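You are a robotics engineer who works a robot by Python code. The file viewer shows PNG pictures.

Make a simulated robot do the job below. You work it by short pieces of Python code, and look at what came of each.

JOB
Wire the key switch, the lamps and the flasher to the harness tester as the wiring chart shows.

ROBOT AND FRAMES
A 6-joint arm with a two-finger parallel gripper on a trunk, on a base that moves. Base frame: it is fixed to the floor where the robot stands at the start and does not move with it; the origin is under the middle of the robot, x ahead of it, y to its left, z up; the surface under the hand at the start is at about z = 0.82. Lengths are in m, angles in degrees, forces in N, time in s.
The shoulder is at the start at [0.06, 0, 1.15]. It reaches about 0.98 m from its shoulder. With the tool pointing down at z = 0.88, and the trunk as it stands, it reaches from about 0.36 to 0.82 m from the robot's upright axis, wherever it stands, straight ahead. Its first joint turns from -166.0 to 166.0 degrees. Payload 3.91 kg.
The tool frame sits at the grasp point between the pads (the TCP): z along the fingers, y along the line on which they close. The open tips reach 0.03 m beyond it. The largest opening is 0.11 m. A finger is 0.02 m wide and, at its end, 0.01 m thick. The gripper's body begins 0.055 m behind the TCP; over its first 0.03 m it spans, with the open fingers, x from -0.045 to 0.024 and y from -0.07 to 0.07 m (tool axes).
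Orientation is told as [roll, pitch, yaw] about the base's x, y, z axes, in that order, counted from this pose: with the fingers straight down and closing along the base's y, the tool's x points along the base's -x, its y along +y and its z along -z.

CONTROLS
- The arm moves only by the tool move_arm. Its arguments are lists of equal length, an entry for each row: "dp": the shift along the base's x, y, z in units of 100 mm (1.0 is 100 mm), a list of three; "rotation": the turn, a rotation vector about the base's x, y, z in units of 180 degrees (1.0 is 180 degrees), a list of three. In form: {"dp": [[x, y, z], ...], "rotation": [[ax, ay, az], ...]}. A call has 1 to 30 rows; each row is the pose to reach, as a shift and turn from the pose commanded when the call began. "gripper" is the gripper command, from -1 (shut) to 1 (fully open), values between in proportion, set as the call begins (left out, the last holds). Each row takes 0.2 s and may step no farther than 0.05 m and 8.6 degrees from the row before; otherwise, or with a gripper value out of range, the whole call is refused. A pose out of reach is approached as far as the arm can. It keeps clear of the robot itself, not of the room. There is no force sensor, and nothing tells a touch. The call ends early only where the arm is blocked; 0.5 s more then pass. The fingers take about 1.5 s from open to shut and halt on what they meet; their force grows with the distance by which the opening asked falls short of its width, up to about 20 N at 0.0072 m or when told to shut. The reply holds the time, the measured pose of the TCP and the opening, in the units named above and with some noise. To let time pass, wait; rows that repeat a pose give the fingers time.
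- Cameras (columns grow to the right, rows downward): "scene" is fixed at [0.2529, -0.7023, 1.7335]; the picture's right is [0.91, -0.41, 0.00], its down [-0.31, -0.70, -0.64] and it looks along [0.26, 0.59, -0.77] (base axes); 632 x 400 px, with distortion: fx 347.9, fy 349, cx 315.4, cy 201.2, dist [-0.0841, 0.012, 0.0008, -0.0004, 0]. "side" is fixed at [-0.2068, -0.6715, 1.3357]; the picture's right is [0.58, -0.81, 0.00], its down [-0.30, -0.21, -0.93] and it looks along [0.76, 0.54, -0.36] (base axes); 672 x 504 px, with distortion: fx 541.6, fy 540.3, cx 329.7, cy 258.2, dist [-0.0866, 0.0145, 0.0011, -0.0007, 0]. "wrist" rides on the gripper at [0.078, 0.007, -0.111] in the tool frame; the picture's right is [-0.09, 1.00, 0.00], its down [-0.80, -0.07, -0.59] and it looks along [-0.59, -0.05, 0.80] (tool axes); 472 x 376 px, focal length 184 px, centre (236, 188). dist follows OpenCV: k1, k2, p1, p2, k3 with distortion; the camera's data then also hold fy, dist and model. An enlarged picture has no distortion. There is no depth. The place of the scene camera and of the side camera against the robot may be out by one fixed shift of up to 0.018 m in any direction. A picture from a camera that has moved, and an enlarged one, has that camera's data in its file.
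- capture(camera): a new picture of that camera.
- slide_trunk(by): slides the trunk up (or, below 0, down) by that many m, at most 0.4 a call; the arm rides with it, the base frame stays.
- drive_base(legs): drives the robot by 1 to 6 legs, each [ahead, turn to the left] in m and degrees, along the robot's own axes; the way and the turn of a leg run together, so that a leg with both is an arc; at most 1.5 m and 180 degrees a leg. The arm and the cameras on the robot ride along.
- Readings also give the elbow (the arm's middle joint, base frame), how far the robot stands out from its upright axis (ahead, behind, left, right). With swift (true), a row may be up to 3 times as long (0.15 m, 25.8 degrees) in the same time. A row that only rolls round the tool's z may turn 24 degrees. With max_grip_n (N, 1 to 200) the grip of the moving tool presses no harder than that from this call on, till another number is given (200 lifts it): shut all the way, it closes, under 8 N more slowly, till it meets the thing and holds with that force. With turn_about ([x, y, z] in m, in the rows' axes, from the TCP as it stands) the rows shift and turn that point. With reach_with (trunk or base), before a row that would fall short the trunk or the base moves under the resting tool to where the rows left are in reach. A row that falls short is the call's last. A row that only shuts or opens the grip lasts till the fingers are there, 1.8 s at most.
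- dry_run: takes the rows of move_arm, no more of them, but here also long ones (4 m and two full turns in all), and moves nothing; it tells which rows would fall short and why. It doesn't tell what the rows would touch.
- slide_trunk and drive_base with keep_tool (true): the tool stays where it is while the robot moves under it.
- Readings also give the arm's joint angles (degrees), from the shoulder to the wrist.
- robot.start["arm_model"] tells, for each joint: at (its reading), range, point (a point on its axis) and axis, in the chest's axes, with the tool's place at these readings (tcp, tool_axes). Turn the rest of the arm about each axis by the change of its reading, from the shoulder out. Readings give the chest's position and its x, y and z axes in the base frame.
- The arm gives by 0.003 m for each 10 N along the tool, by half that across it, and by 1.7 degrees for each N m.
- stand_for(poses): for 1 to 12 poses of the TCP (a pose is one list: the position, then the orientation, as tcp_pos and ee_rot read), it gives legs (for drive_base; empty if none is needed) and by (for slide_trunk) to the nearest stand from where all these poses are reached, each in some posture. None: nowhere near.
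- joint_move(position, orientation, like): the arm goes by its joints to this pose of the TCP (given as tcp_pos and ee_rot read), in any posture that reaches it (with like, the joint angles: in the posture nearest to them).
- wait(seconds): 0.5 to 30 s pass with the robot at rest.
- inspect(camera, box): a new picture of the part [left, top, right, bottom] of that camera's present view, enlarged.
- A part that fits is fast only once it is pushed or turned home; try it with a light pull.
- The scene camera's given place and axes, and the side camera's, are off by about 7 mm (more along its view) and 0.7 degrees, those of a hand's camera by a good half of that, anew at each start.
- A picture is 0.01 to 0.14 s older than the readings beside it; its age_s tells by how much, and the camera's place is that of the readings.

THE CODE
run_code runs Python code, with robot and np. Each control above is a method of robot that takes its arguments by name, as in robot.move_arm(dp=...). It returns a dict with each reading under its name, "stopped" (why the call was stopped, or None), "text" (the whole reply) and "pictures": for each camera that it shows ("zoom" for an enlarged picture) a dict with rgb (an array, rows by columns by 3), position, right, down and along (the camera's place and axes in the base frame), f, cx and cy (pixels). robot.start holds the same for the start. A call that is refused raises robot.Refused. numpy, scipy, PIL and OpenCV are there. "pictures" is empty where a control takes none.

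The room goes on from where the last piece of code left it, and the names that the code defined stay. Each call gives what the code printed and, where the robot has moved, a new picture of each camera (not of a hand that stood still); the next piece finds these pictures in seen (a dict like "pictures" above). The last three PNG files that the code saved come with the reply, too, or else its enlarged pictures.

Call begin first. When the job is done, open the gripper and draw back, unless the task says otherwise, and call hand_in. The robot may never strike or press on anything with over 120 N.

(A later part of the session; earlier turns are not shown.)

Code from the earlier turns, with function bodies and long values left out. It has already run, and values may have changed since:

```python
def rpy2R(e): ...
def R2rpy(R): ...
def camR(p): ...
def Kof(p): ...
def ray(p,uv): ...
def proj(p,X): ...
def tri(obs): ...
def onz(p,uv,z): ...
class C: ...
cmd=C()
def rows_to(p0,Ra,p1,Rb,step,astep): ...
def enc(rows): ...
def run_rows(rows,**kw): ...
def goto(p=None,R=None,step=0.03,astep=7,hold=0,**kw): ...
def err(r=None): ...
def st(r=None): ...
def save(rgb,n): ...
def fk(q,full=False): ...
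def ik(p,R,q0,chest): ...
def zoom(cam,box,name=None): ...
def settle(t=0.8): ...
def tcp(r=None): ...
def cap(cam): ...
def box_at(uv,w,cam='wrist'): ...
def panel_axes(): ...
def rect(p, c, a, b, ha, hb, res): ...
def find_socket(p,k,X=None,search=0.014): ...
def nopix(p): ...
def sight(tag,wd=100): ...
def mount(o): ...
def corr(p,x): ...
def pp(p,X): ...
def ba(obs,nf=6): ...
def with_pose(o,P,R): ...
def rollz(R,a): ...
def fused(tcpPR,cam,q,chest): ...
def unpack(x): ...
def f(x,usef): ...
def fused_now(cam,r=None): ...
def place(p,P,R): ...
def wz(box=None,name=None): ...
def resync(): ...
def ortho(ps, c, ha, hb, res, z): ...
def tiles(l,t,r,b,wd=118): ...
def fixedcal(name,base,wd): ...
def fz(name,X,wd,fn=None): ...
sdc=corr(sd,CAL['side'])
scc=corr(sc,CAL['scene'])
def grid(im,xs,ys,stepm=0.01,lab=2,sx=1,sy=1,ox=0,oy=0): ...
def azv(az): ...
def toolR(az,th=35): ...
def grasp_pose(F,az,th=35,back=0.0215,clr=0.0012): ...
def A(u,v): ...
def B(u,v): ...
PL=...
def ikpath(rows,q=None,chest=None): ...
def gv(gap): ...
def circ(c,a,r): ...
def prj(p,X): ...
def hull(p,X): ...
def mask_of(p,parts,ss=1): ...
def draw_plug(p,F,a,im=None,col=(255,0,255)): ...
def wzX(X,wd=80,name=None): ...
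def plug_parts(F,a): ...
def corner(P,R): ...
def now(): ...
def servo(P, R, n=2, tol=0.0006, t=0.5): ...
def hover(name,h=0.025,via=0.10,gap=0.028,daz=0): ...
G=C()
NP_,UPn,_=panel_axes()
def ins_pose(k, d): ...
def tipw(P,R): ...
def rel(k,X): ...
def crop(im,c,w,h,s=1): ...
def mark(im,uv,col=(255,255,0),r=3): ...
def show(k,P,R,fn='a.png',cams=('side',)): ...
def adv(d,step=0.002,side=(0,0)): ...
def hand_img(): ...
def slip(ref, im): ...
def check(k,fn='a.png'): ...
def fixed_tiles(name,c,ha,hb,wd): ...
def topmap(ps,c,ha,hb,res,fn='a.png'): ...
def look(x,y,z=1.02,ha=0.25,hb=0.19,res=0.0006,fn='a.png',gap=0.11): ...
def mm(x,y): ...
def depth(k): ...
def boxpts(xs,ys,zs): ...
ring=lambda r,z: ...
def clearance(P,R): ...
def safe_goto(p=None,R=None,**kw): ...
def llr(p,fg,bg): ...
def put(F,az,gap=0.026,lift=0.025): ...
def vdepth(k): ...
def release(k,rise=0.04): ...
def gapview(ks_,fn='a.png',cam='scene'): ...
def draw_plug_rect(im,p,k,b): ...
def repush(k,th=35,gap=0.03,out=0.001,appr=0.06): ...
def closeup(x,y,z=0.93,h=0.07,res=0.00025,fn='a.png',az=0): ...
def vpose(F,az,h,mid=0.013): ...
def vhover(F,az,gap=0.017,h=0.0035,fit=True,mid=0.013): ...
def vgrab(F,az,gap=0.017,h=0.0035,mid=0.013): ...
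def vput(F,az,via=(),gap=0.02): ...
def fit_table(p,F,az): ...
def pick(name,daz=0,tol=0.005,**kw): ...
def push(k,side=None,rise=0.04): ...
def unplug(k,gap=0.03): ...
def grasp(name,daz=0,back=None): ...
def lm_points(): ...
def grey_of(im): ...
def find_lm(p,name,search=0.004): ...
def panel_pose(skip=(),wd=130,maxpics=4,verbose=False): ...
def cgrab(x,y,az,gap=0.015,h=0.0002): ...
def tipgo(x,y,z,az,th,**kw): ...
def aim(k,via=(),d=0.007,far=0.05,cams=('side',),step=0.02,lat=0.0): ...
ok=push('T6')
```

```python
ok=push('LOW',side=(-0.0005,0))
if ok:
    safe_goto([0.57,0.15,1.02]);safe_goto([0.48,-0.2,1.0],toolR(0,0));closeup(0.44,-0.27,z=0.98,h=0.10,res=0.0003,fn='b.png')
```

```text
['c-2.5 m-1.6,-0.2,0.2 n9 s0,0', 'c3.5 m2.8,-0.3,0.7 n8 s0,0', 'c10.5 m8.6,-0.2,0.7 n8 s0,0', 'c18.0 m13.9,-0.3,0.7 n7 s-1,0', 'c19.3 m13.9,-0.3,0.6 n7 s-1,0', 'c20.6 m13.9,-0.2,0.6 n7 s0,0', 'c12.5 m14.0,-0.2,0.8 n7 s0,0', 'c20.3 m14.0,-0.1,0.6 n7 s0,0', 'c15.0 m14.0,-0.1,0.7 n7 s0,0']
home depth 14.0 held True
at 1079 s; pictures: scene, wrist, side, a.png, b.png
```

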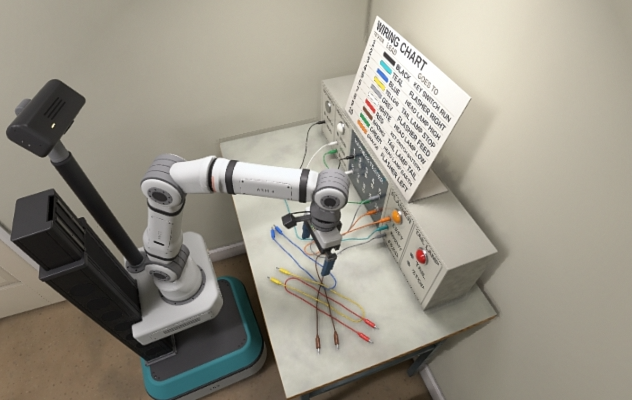

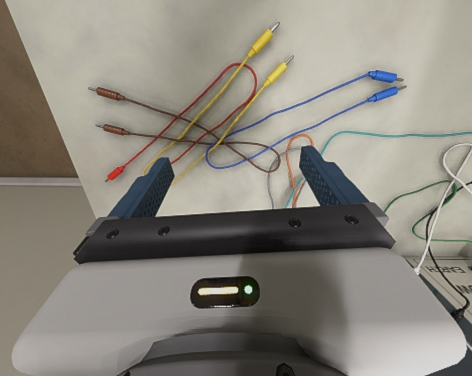

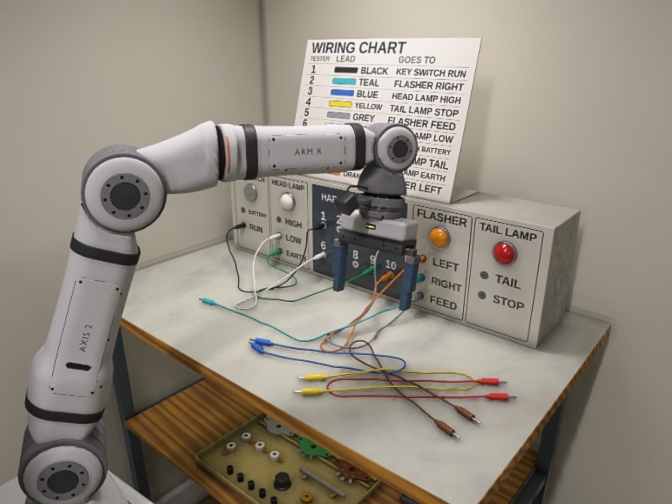

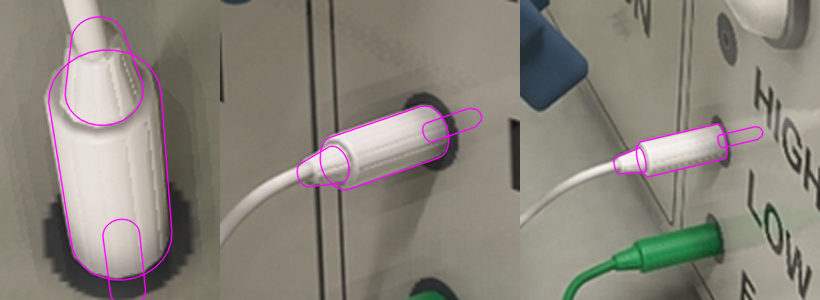

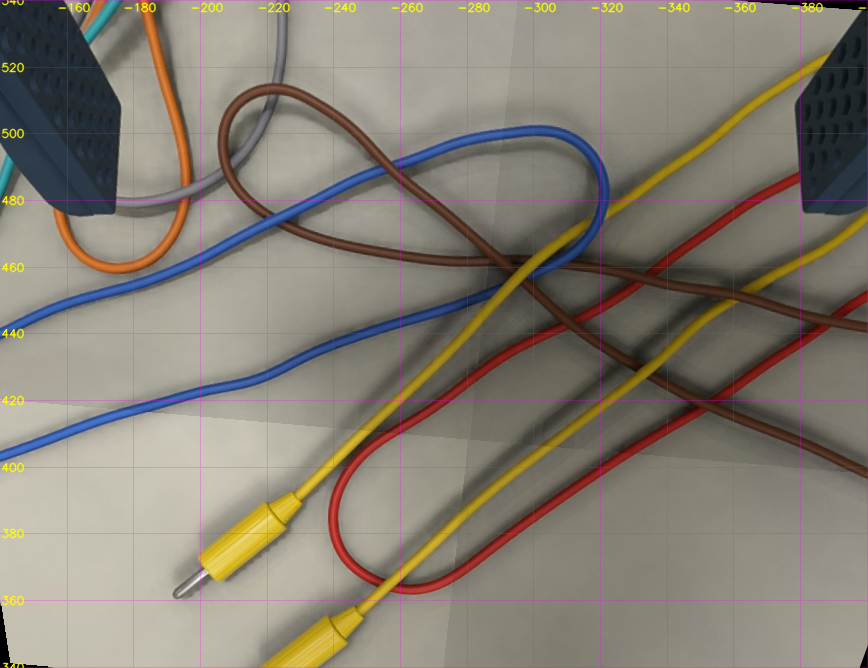

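```python
cgrab(0.5015,-0.293,-84)
tipgo(0.495,-0.305,0.92,-80,5,step=0.008);tipgo(0.485,-0.305,1.02,-60,15,step=0.008);settle()
p1=fz('side',np.array([0.45,-0.25,0.90]),280)
tipgo(0.475,-0.295,1.09,-40,25,step=0.006);settle()
p2=fz('side',np.array([0.45,-0.25,0.92]),280);print(cmd.last['finger_gap'])
save(np.hstack([p1['rgb'][:,100:600],p2['rgb'][:,100:600]]),'a.png')
```

```text
down err [-0.9  0.8 -0.4]
gap 0.0026
gap 0.0026
0.0026
at 1105 s; pictures: scene, wrist, side, a.png
```

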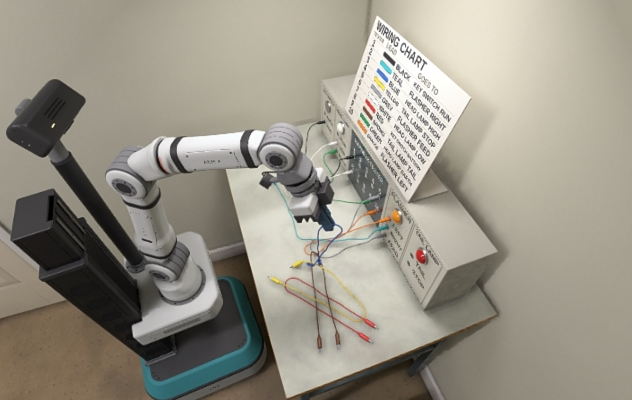

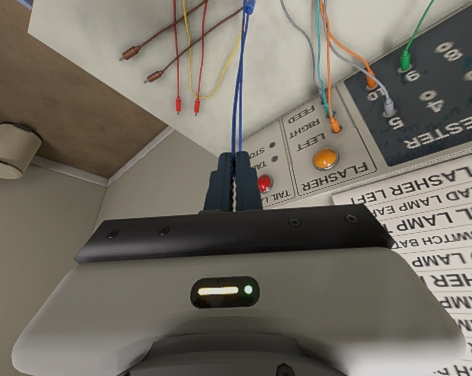

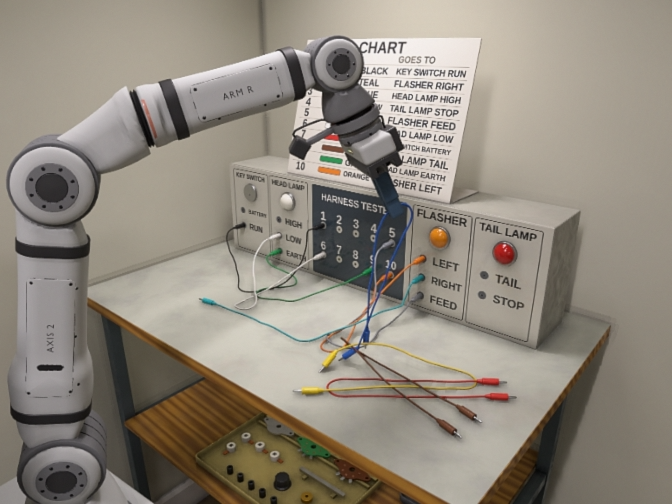

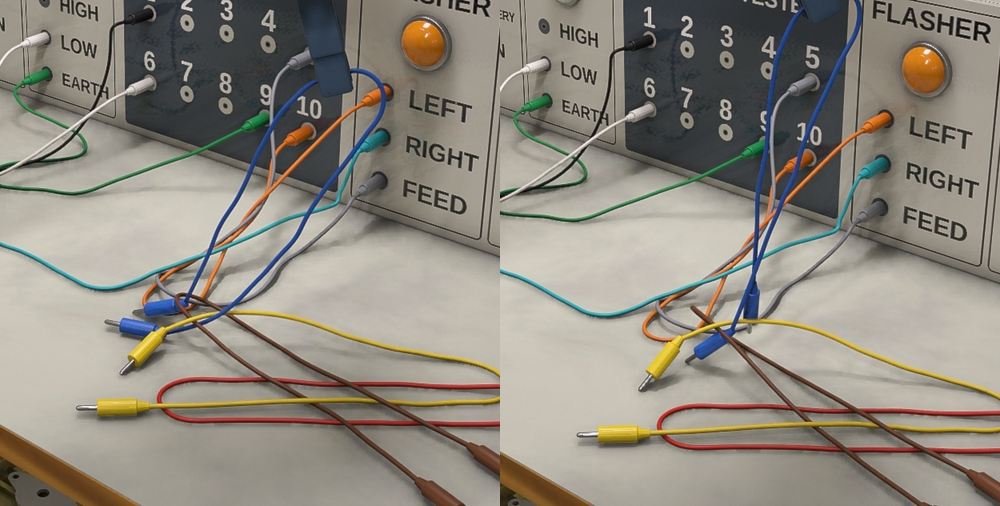

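```python
tipgo(0.465,-0.275,1.13,-30,30,step=0.004);settle()
p1=fz('side',np.array([0.45,-0.25,0.90]),260)
tipgo(0.46,-0.265,1.18,-20,36,step=0.004);settle(1.0)
p2=fz('side',np.array([0.45,-0.25,0.90]),260);print(cmd.last['finger_gap'])
save(np.hstack([p1['rgb'][:,100:600],p2['rgb'][:,100:600]]),'a.png')
```

```text
0.0026
at 1114 s; pictures: scene, wrist, side, a.png
```

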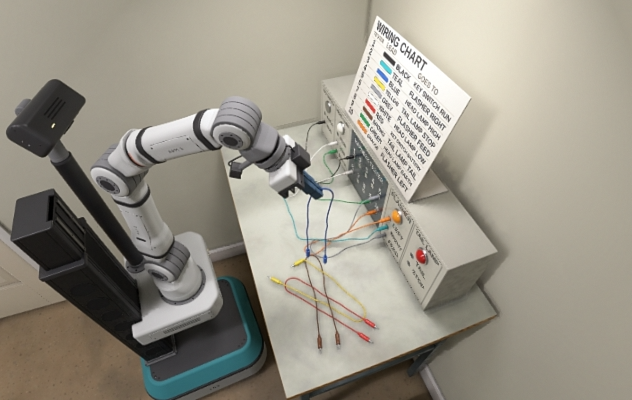

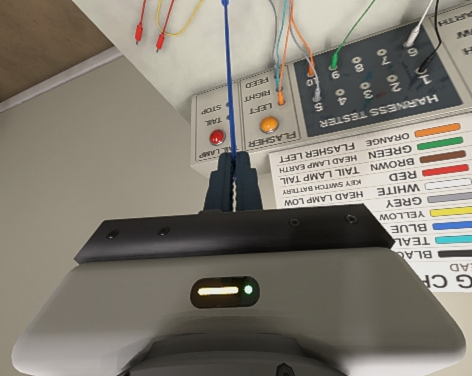

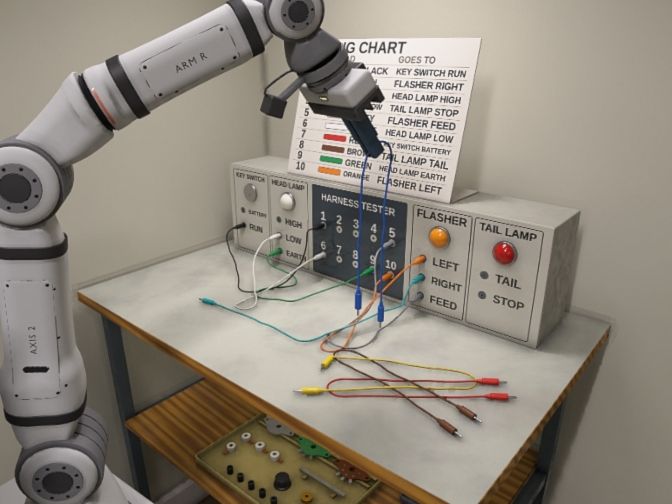

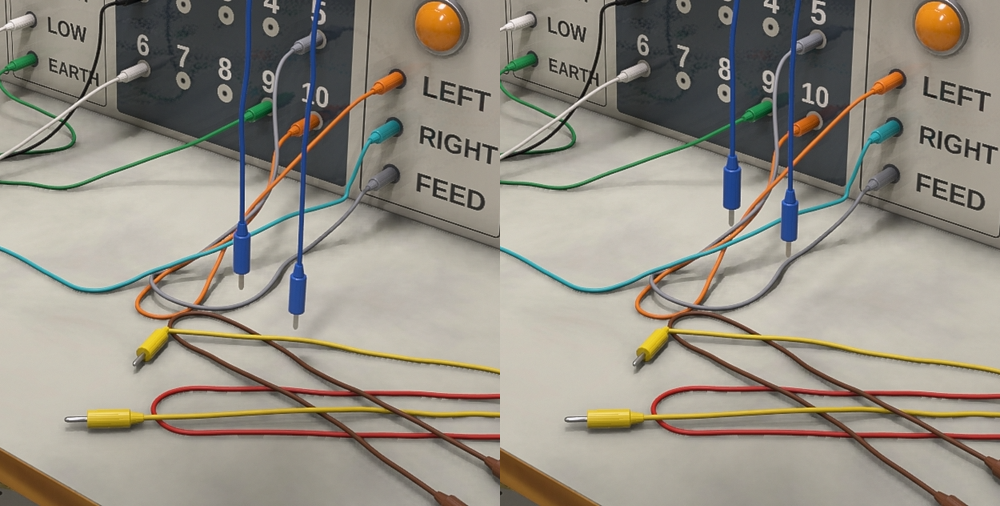

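```python
tipgo(0.42,-0.05,1.18,0,38,step=0.015);tipgo(0.40,0.32,1.17,0,35,step=0.015);settle(2.0)
tipgo(0.40,0.315,1.125,0,35,step=0.006);tipgo(0.395,0.20,1.0,0,25,step=0.008);tipgo(0.39,0.07,0.87,0,10,step=0.008);tipgo(0.39,0.04,0.826,0,0,step=0.006);settle()
goto(gripper=gv(0.03),hold=2,max_grip_n=200);settle(0.5);goto(cmd.p+[0,0,0.05],step=0.01)
look(0.48,-0.33,z=1.03,ha=0.21,hb=0.15,res=0.0004,fn='a.png')
```

```text
at 1152 s; pictures: scene, wrist, side, a.png
```

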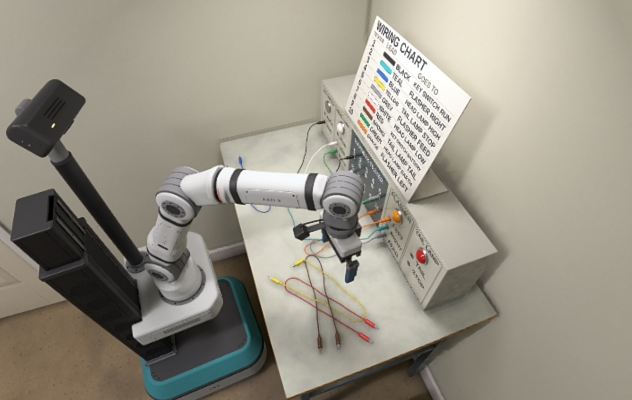

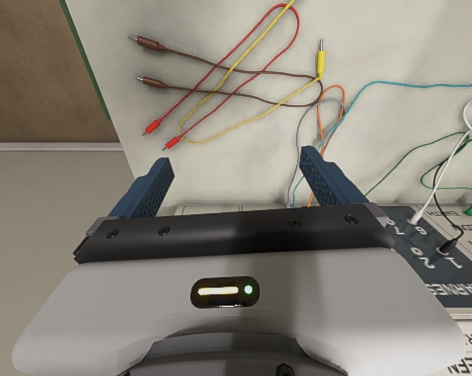

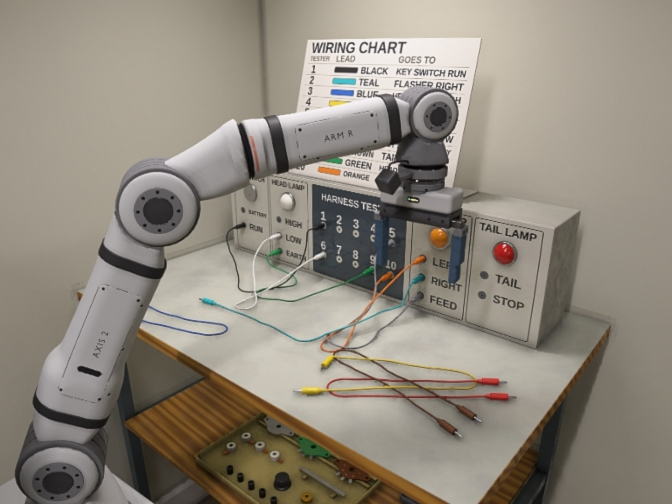

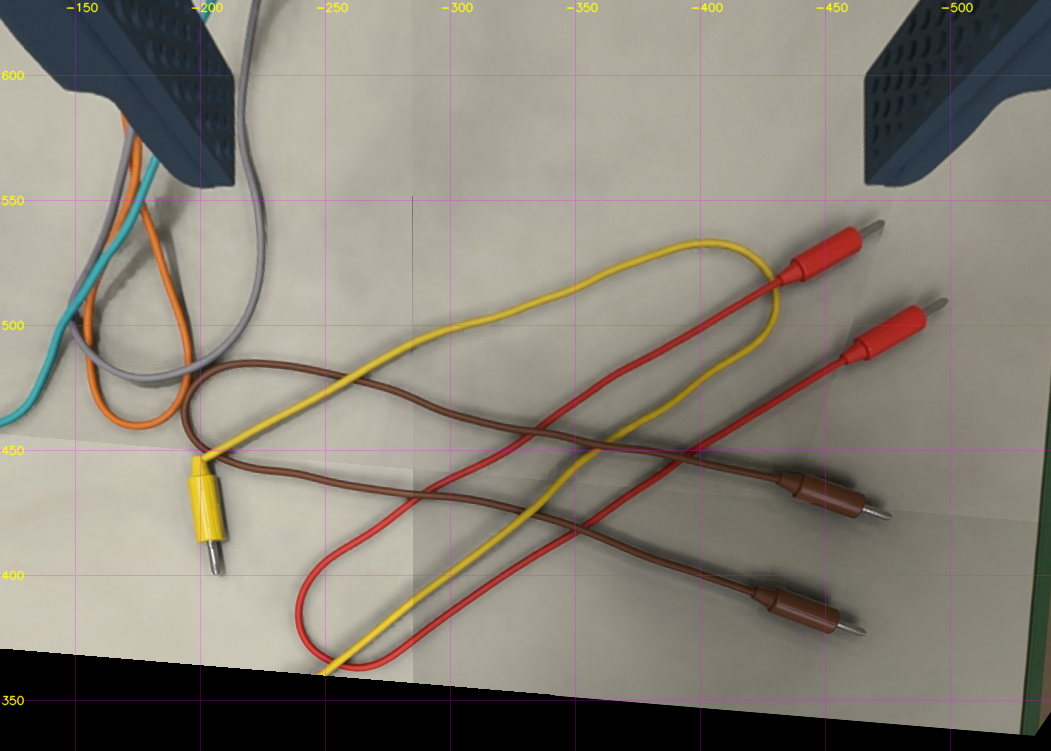

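```python
safe_goto([0.50,-0.36,0.97],toolR(-45,0))
cgrab(0.5325,-0.398,-82,gap=0.013)
tipgo(0.525,-0.385,0.92,-80,5,step=0.008);tipgo(0.505,-0.375,1.03,-70,18,step=0.008);settle()
p1=fz('side',np.array([0.46,-0.35,0.90]),300)
tipgo(0.485,-0.37,1.11,-60,28,step=0.006);settle()
p2=fz('side',np.array([0.46,-0.35,0.90]),300);print(cmd.last['finger_gap'])
save(np.hstack([p1['rgb'][:,80:600],p2['rgb'][:,80:600]]),'a.png')
```

```text
down err [-0.  -0.5  0.6]
gap 0.0027
gap 0.0027
0.0024
at 1181 s; pictures: scene, wrist, side, a.png
```

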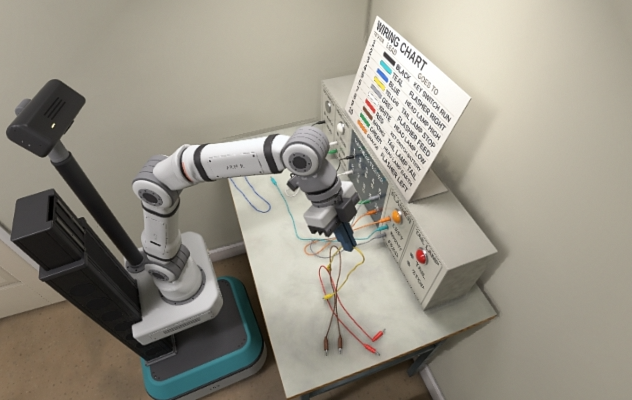

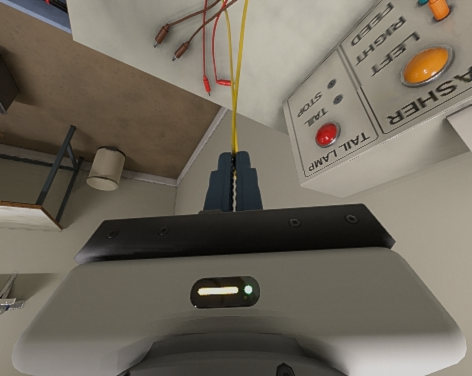

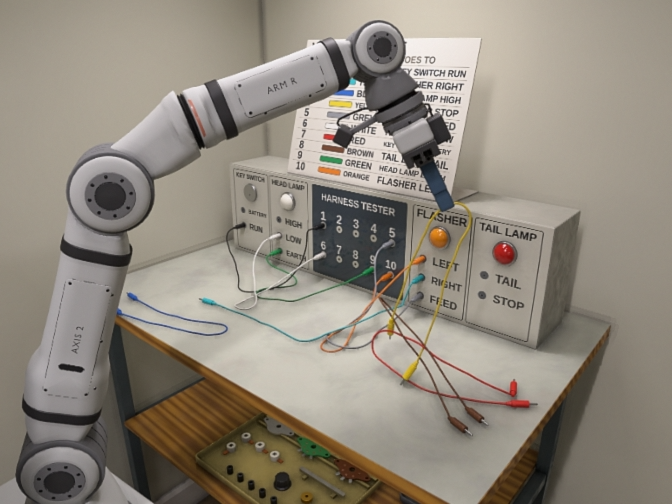

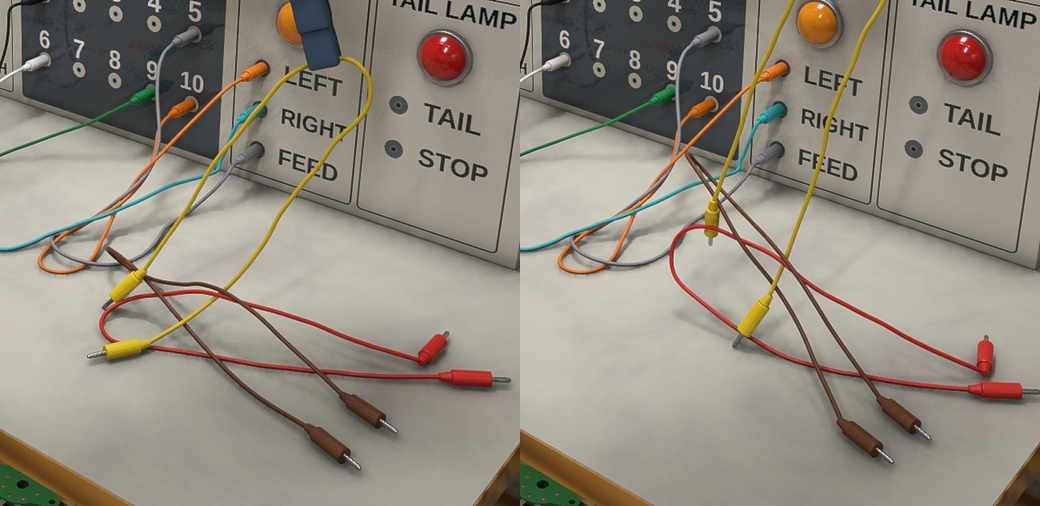

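```python
tipgo(0.44,-0.36,1.13,-60,30,step=0.005);settle(1.0)
p1=fz('side',np.array([0.44,-0.35,0.90]),260)
tipgo(0.43,-0.36,1.18,-55,36,step=0.004);settle(1.5)
p2=fz('side',np.array([0.44,-0.35,0.90]),260);print(cmd.last['finger_gap'])
save(np.hstack([p1['rgb'][:,80:600],p2['rgb'][:,80:600]]),'a.png')
```

```text
0.0024
at 1195 s; pictures: scene, wrist, side, a.png
```

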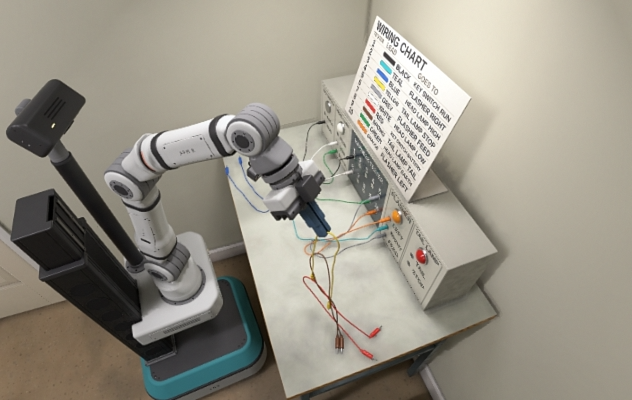

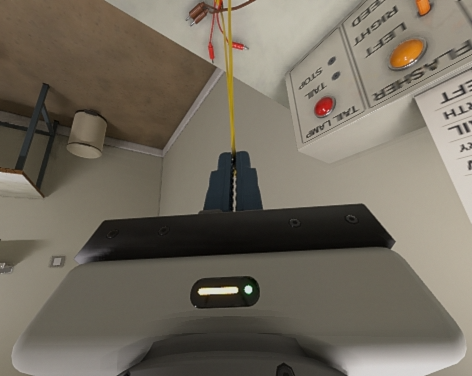

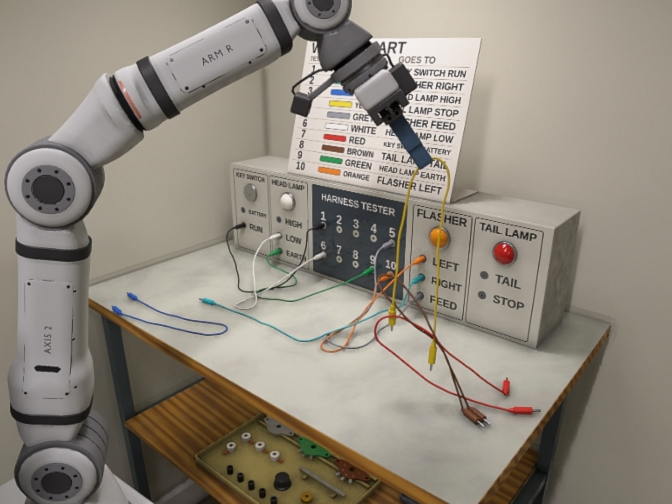

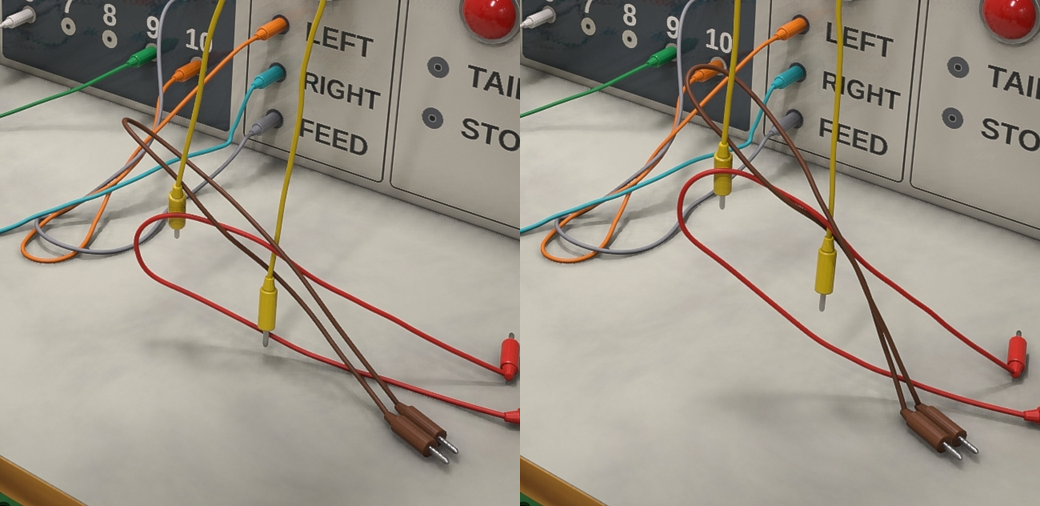

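```python
X,e=tri([(scc,(331,298)),(sdc,(435,340))]);print(X,e)
ims=[]
for p in (fz('side',X,112),fz('scene',X,106)):
    ims.append(crop(p['rgb'],prj(p,X),250,250,2))
save(np.hstack(ims),'a.png')
```

```text
[ 0.4445 -0.3829  0.9207] [0.0027, 0.0027]
at 1195 s; pictures: a.png
```

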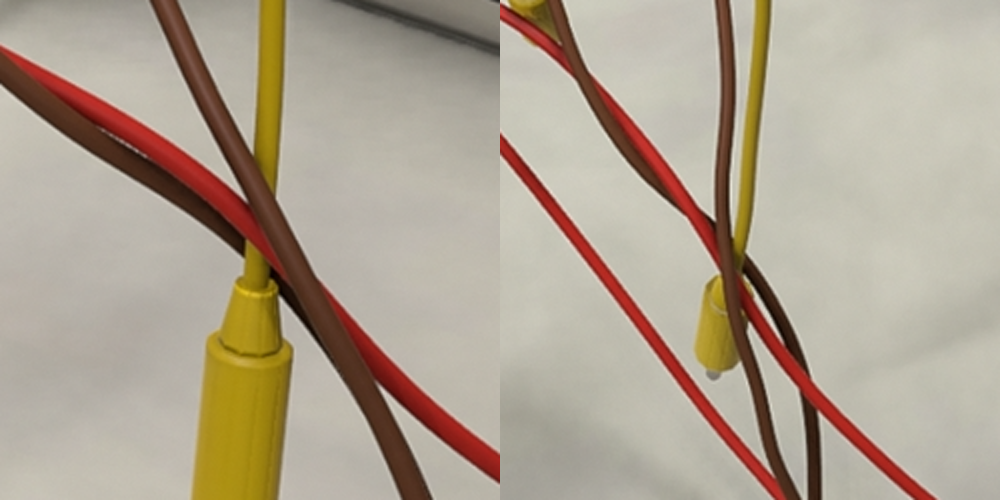

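```python
def shake(v,n=3,swift=False):
    v=np.array(v,float);p0=cmd.p.copy();rows=[]
    for i in range(n): rows+=[(p0+v,cmd.R),(p0-v,cmd.R)]
    rows+=[(p0,cmd.R)];run_rows(rows);settle(1.5)
shake([0,0,0.024],4)
p1=fz('side',np.array([0.44,-0.35,0.90]),260)
shake([0.024,0,0],4)
p2=fz('side',np.array([0.44,-0.35,0.90]),260);print(cmd.last['finger_gap'])
save(np.hstack([p1['rgb'][:,80:600],p2['rgb'][:,80:600]]),'a.png')
```

```text
0.0025
at 1204 s; pictures: scene, wrist, side, a.png
```

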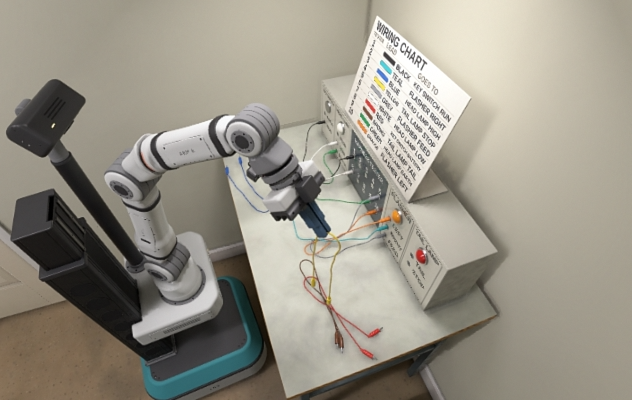

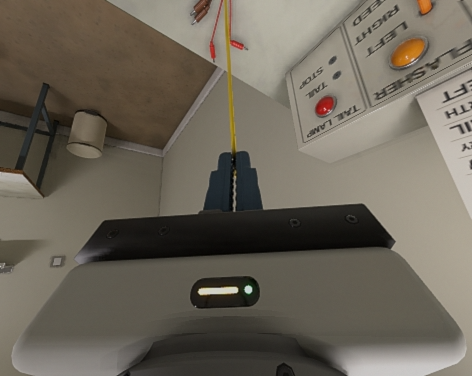

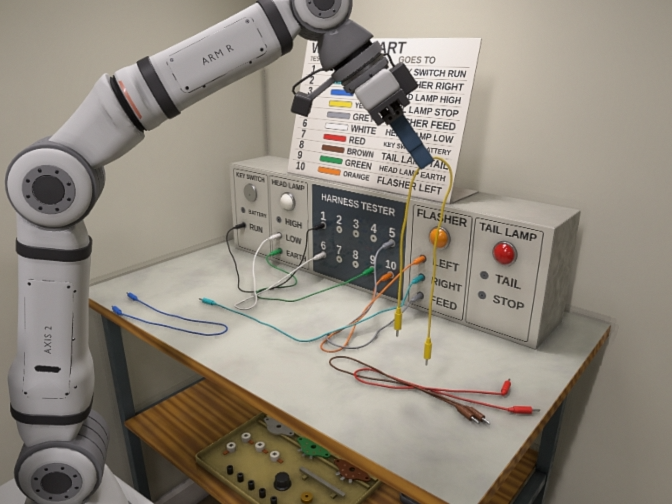

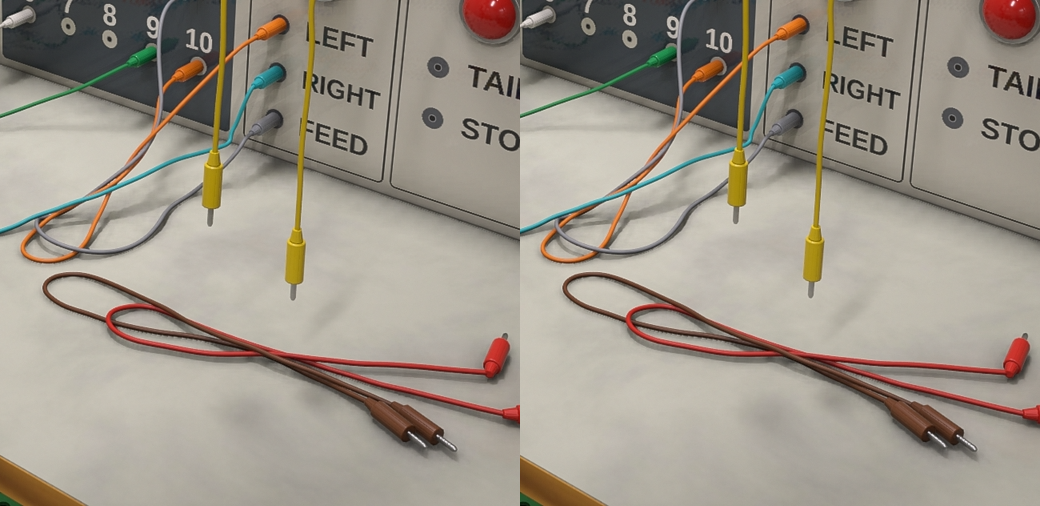

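```python
tipgo(0.625,-0.32,1.19,-80,30,step=0.012);settle(2.0)
tipgo(0.62,-0.32,1.16,-82,28,step=0.006);tipgo(0.52,-0.32,1.04,-85,20,step=0.008);tipgo(0.385,-0.32,0.88,-88,8,step=0.008);tipgo(0.355,-0.32,0.83,-90,0,step=0.006);settle()
goto(gripper=gv(0.03),hold=2,max_grip_n=200);settle(0.5);goto(cmd.p+[0,0,0.05],step=0.01)
look(0.52,-0.35,z=1.03,ha=0.2,hb=0.16,res=0.00045,fn='a.png')
```

```text
[[ 36.1   7.8   0.   55.6 -12.6  83.7  20.2   0. ]
 [ 32.5  13.    0.   48.  -16.   88.4  25.7   0. ]
 [ 29.4  19.6   0.   37.4 -18.9  94.6  30.1   0. ]
 [ 26.7  33.7   0.   11.2 -22.3 108.2  30.5   0. ]
 [ 24.1  35.    0.   11.2 -24.8 106.4  35.4   0. ]
 [ 21.9  36.2   0.   11.2 -26.9 104.5  40.1   0. ]
 [ 19.9  37.4   0.   11.2 -28.6 102.5  44.7   0.1]]
Traceback (most recent call last):
  File "code84", line 2, in <module>
    tipgo(0.625,-0.32,1.19,-80,30,step=0.012);settle(2.0)
    ~~~~~^^^^^^^^^^^^^^^^^^^^^^^^^^^^^^^^^^^^
  File "code72", line 3, in tipgo
    R=toolR(az,th);return safe_goto(np.array([x,y,z])-0.029*R[:,2],R,**kw)
                          ~~~~~~~~~^^^^^^^^^^^^^^^^^^^^^^^^^^^^^^^^^^^^^^^
  File "code30", line 18, in safe_goto
    return _sg(p,R,**kw)
  File "code17", line 7, in safe_goto
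    if Q[:,7].max()>1e-3 or (Q[:,:7]<lo-1e-6).any() or (Q[:,:7]>hi+1e-6).any() or Q[:,5].min()<6: print(Q.round(1));raise RuntimeError('bad path')
                                                                                                                    ^^^^^^^^^^^^^^^^^^^^^^^^^^^^^^
RuntimeError: bad path
at 1204 s; pictures: none, as the robot has not moved
```

```python
r=robot.slide_trunk(by=0.18,keep_tool=True);print(r['stopped']);resync()
tipgo(0.625,-0.32,1.19,-80,30,step=0.012);settle(2.0)
tipgo(0.62,-0.32,1.16,-82,28,step=0.006);tipgo(0.52,-0.32,1.04,-85,20,step=0.008);tipgo(0.385,-0.32,0.88,-88,8,step=0.008);tipgo(0.355,-0.32,0.83,-90,0,step=0.006);settle()
goto(gripper=gv(0.03),hold=2,max_grip_n=200);settle(0.5);goto(cmd.p+[0,0,0.1],step=0.015)
r=robot.slide_trunk(by=-0.18,keep_tool=True);print(r['stopped'],r['chest position']);resync()
look(0.52,-0.35,z=1.03,ha=0.2,hb=0.16,res=0.00045,fn='a.png')
```

```text
None
None [-0.0007, 0.0004, 0.7802]
at 1243 s; pictures: scene, wrist, side, a.png
```

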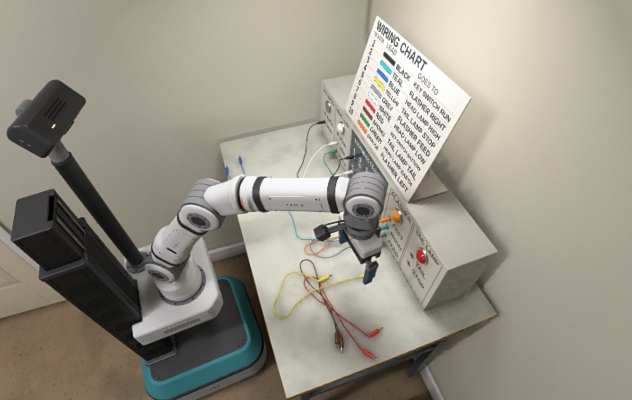

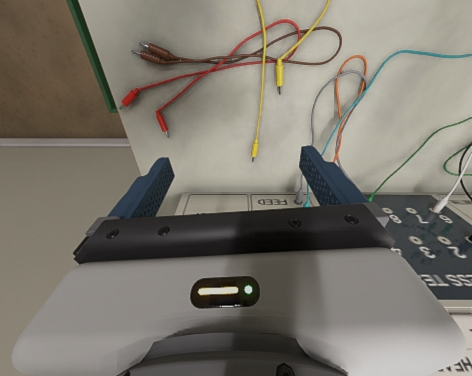

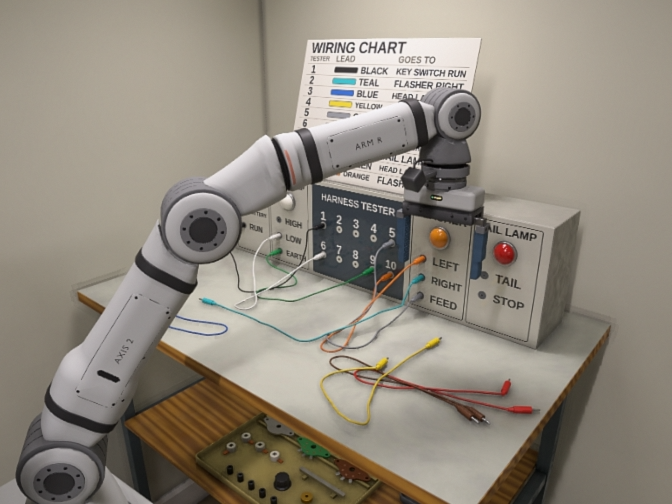

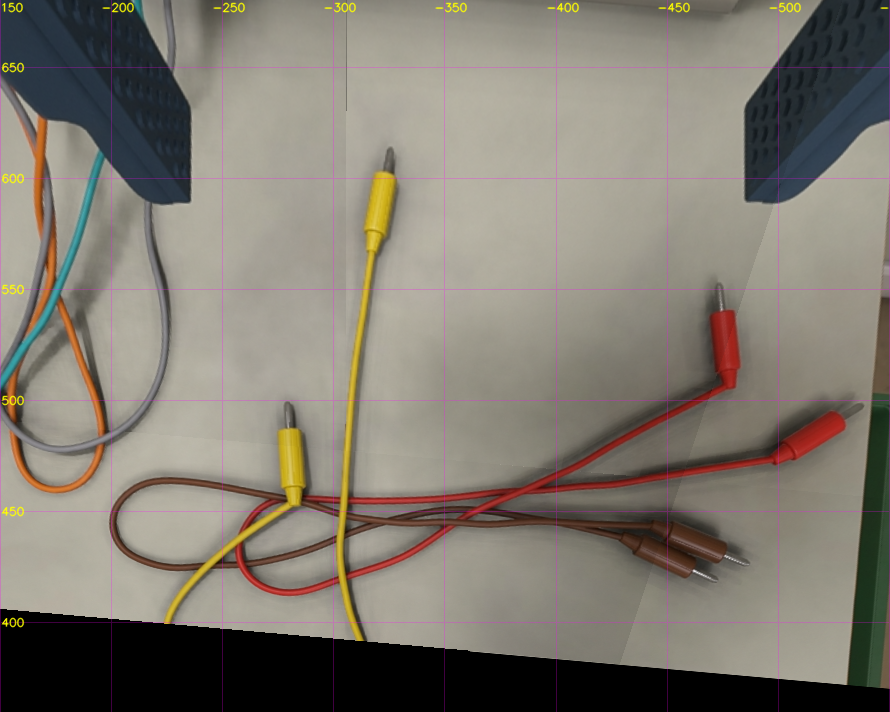

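```python
PL['yellow1']=(mm(601,-323),-11);PL['yellow2']=(mm(486,-280),4)
safe_goto([0.55,-0.32,0.98],toolR(-10))
pick('yellow1')
aim('STOP',step=0.015)
```

```text
yellow1 fit [ 0.6003 -0.3231  0.8261] -10.8 shift [-0.7 -0.1  0. ] 0.2 score 0.78
at grasp: err [ 0.8  0.3 -0.6] plug refit [-0.9  0.4  0. ] -0.2 0.75
gap 0.0095 F in tool [-10.6004   0.      36.8635]
pnp 5 res 0.23 d [ 0.4 -0.4 -0.2] [ 0.01 -0.01 -0.03]
tip [-5.1 -0.3 -0.7] slip (0, -1, 0.46) gap 0.0095
at 1264 s; pictures: scene, wrist, side, a.png, b.png
```

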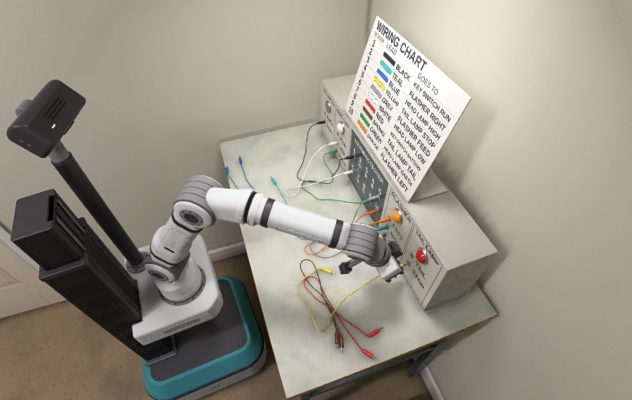

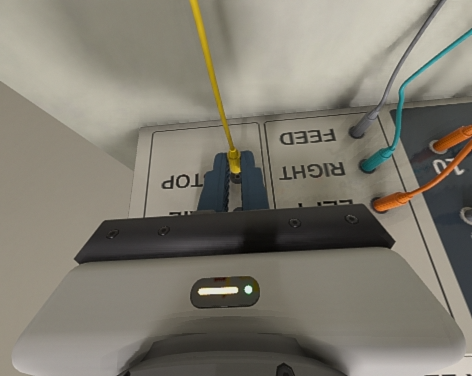

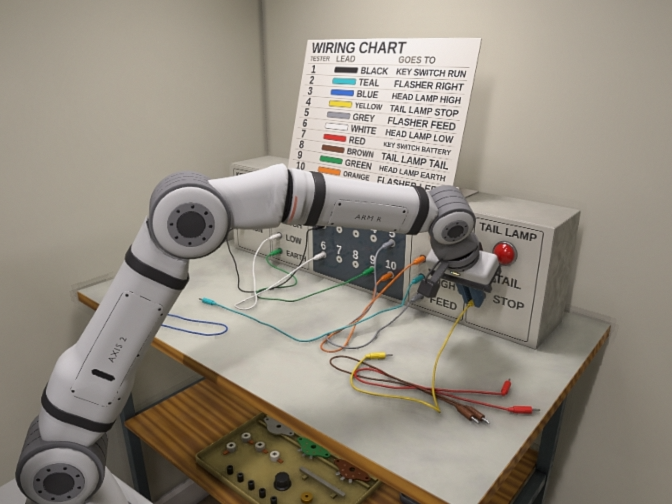

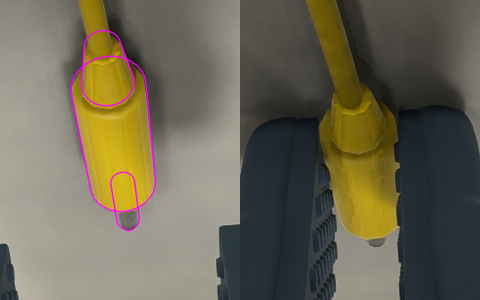

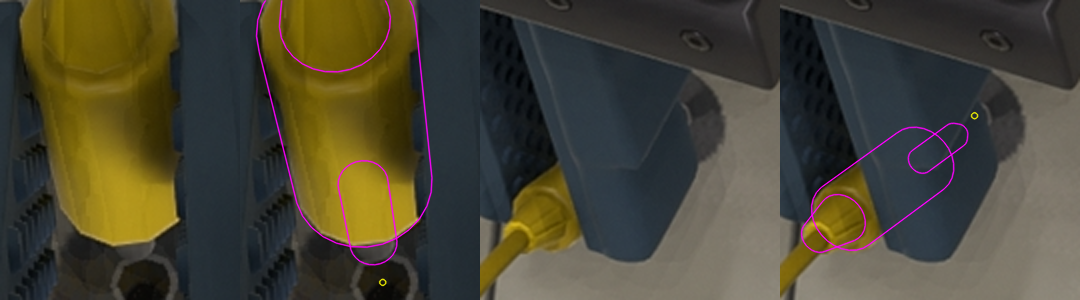

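```python
ok=push('STOP')
if ok:
    safe_goto([0.56,-0.34,1.0]);closeup(0.47,-0.28,z=0.96,h=0.06,res=0.0003,fn='b.png')
```

```text
['c-2.5 m-3.0,0.3,0.2 n5 s0,0', 'c3.5 m2.8,0.0,0.6 n5 s0,1', 'c10.5 m8.2,0.1,0.6 n5 s0,1', 'c18.0 m14.0,0.1,0.5 n5 s0,1', 'c19.3 m14.1,0.1,0.5 n5 s0,1', 'c20.6 m14.0,0.1,0.5 n5 s0,1', 'c12.5 m14.1,0.1,0.6 n5 s0,1', 'c20.3 m14.1,0.1,0.5 n5 s0,1', 'c15.0 m14.0,0.1,0.6 n5 s0,1']
home depth 14.0 held True
at 1286 s; pictures: scene, wrist, side, a.png, b.png
```

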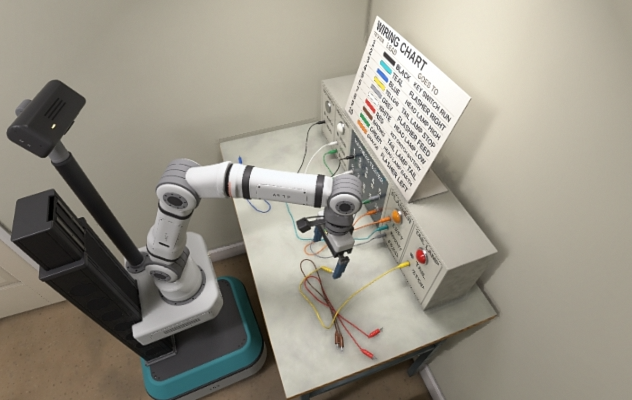

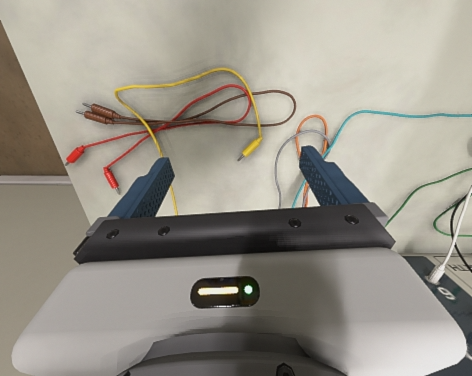

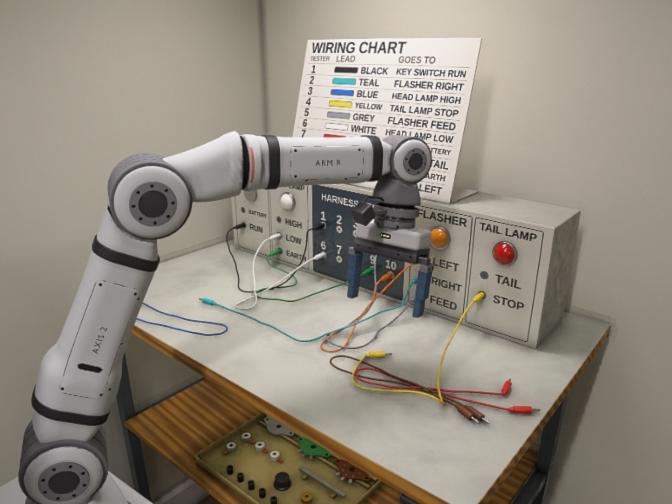

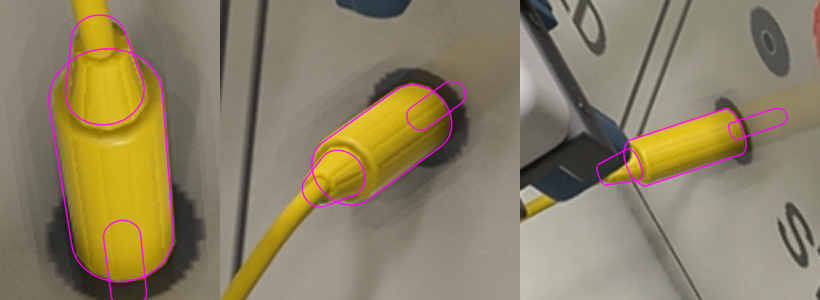

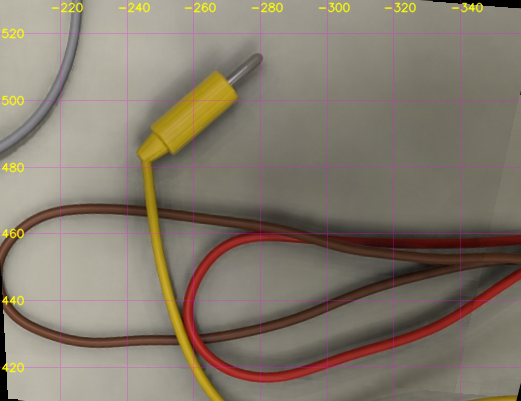

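```python
PL['yellow2']=(mm(504.5,-270),-48)
pick('yellow2')
aim('T4',via=[([0.48,-0.30,1.02],toolR(-35)),([0.52,-0.24,1.10],toolR(-15)),([0.57,-0.13,1.06],toolR(-5))],step=0.015)
```

```text
yellow2 fit [ 0.5045 -0.2693  0.8261] -48.7 shift [0.  0.7 0. ] -0.7 score 0.79
at grasp: err [-0.2 -0.1 -0.4] plug refit [-1.  1.  0.] -1.3 0.75
gap 0.0101 F in tool [-11.3307   0.      37.2508]
pnp 19 res 0.65 d [-0.1  0.1 -0.4] [ 0.02 -0.02  0.03]
tip [-6.8  0.1  0.2] slip (0, -1, 0.47) gap 0.0101
at 1312 s; pictures: scene, wrist, side, a.png, b.png
```

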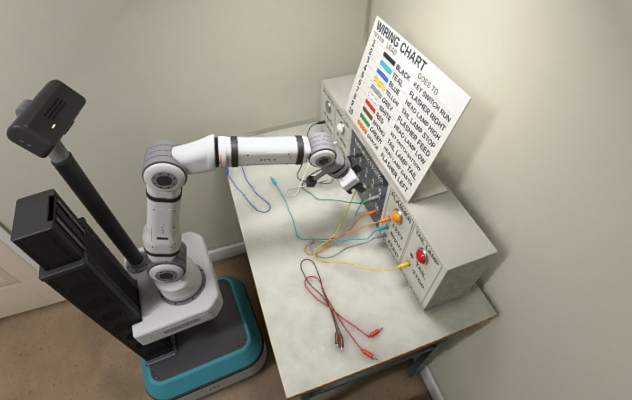

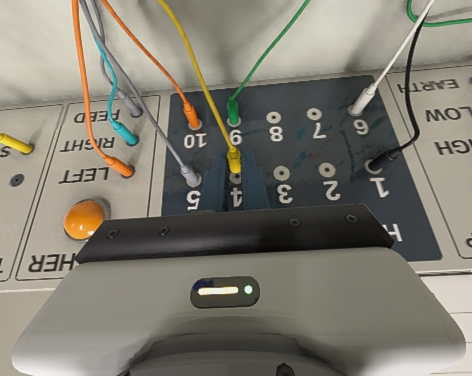

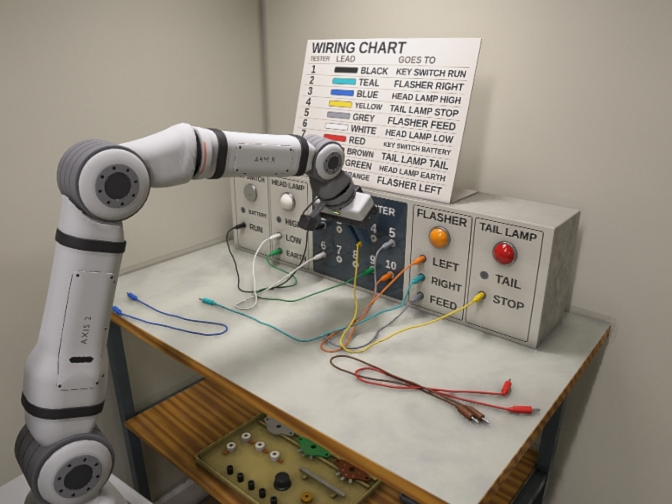

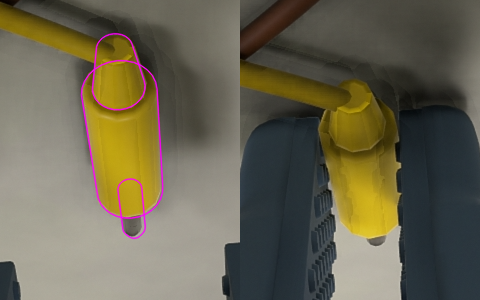

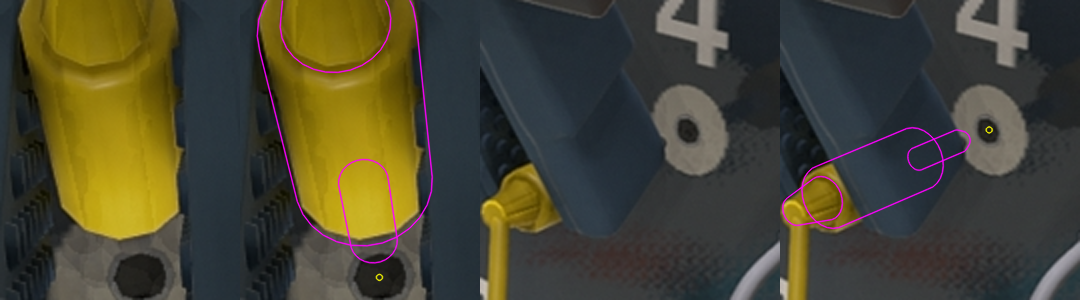

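```python
G.F=G.F-0.0008*G.a;G.off=G.off-[0.8,0,0]
ok=push('T4',side=(0,-0.0001))
if ok:
    safe_goto([0.56,-0.14,1.03]);safe_goto([0.48,-0.3,1.0],toolR(0,10));closeup(0.46,-0.38,z=0.99,h=0.115,res=0.0003,fn='b.png')
```

```text
['c-2.5 m-2.9,0.3,0.3 n13 s0,0', 'c3.5 m3.3,0.1,0.2 n13 s0,0', 'c10.5 m8.2,0.1,0.2 n14 s0,0', 'c18.0 m14.0,0.1,0.2 n12 s0,0', 'c19.3 m14.0,0.1,0.2 n12 s0,0', 'c20.6 m14.0,0.1,0.1 n13 s0,0', 'c12.5 m14.0,0.1,0.3 n12 s0,0', 'c20.3 m14.0,0.1,0.1 n12 s0,0', 'c15.0 m14.0,0.1,0.2 n13 s0,0']
home depth 14.0 held True
at 1336 s; pictures: scene, wrist, side, a.png, b.png
```

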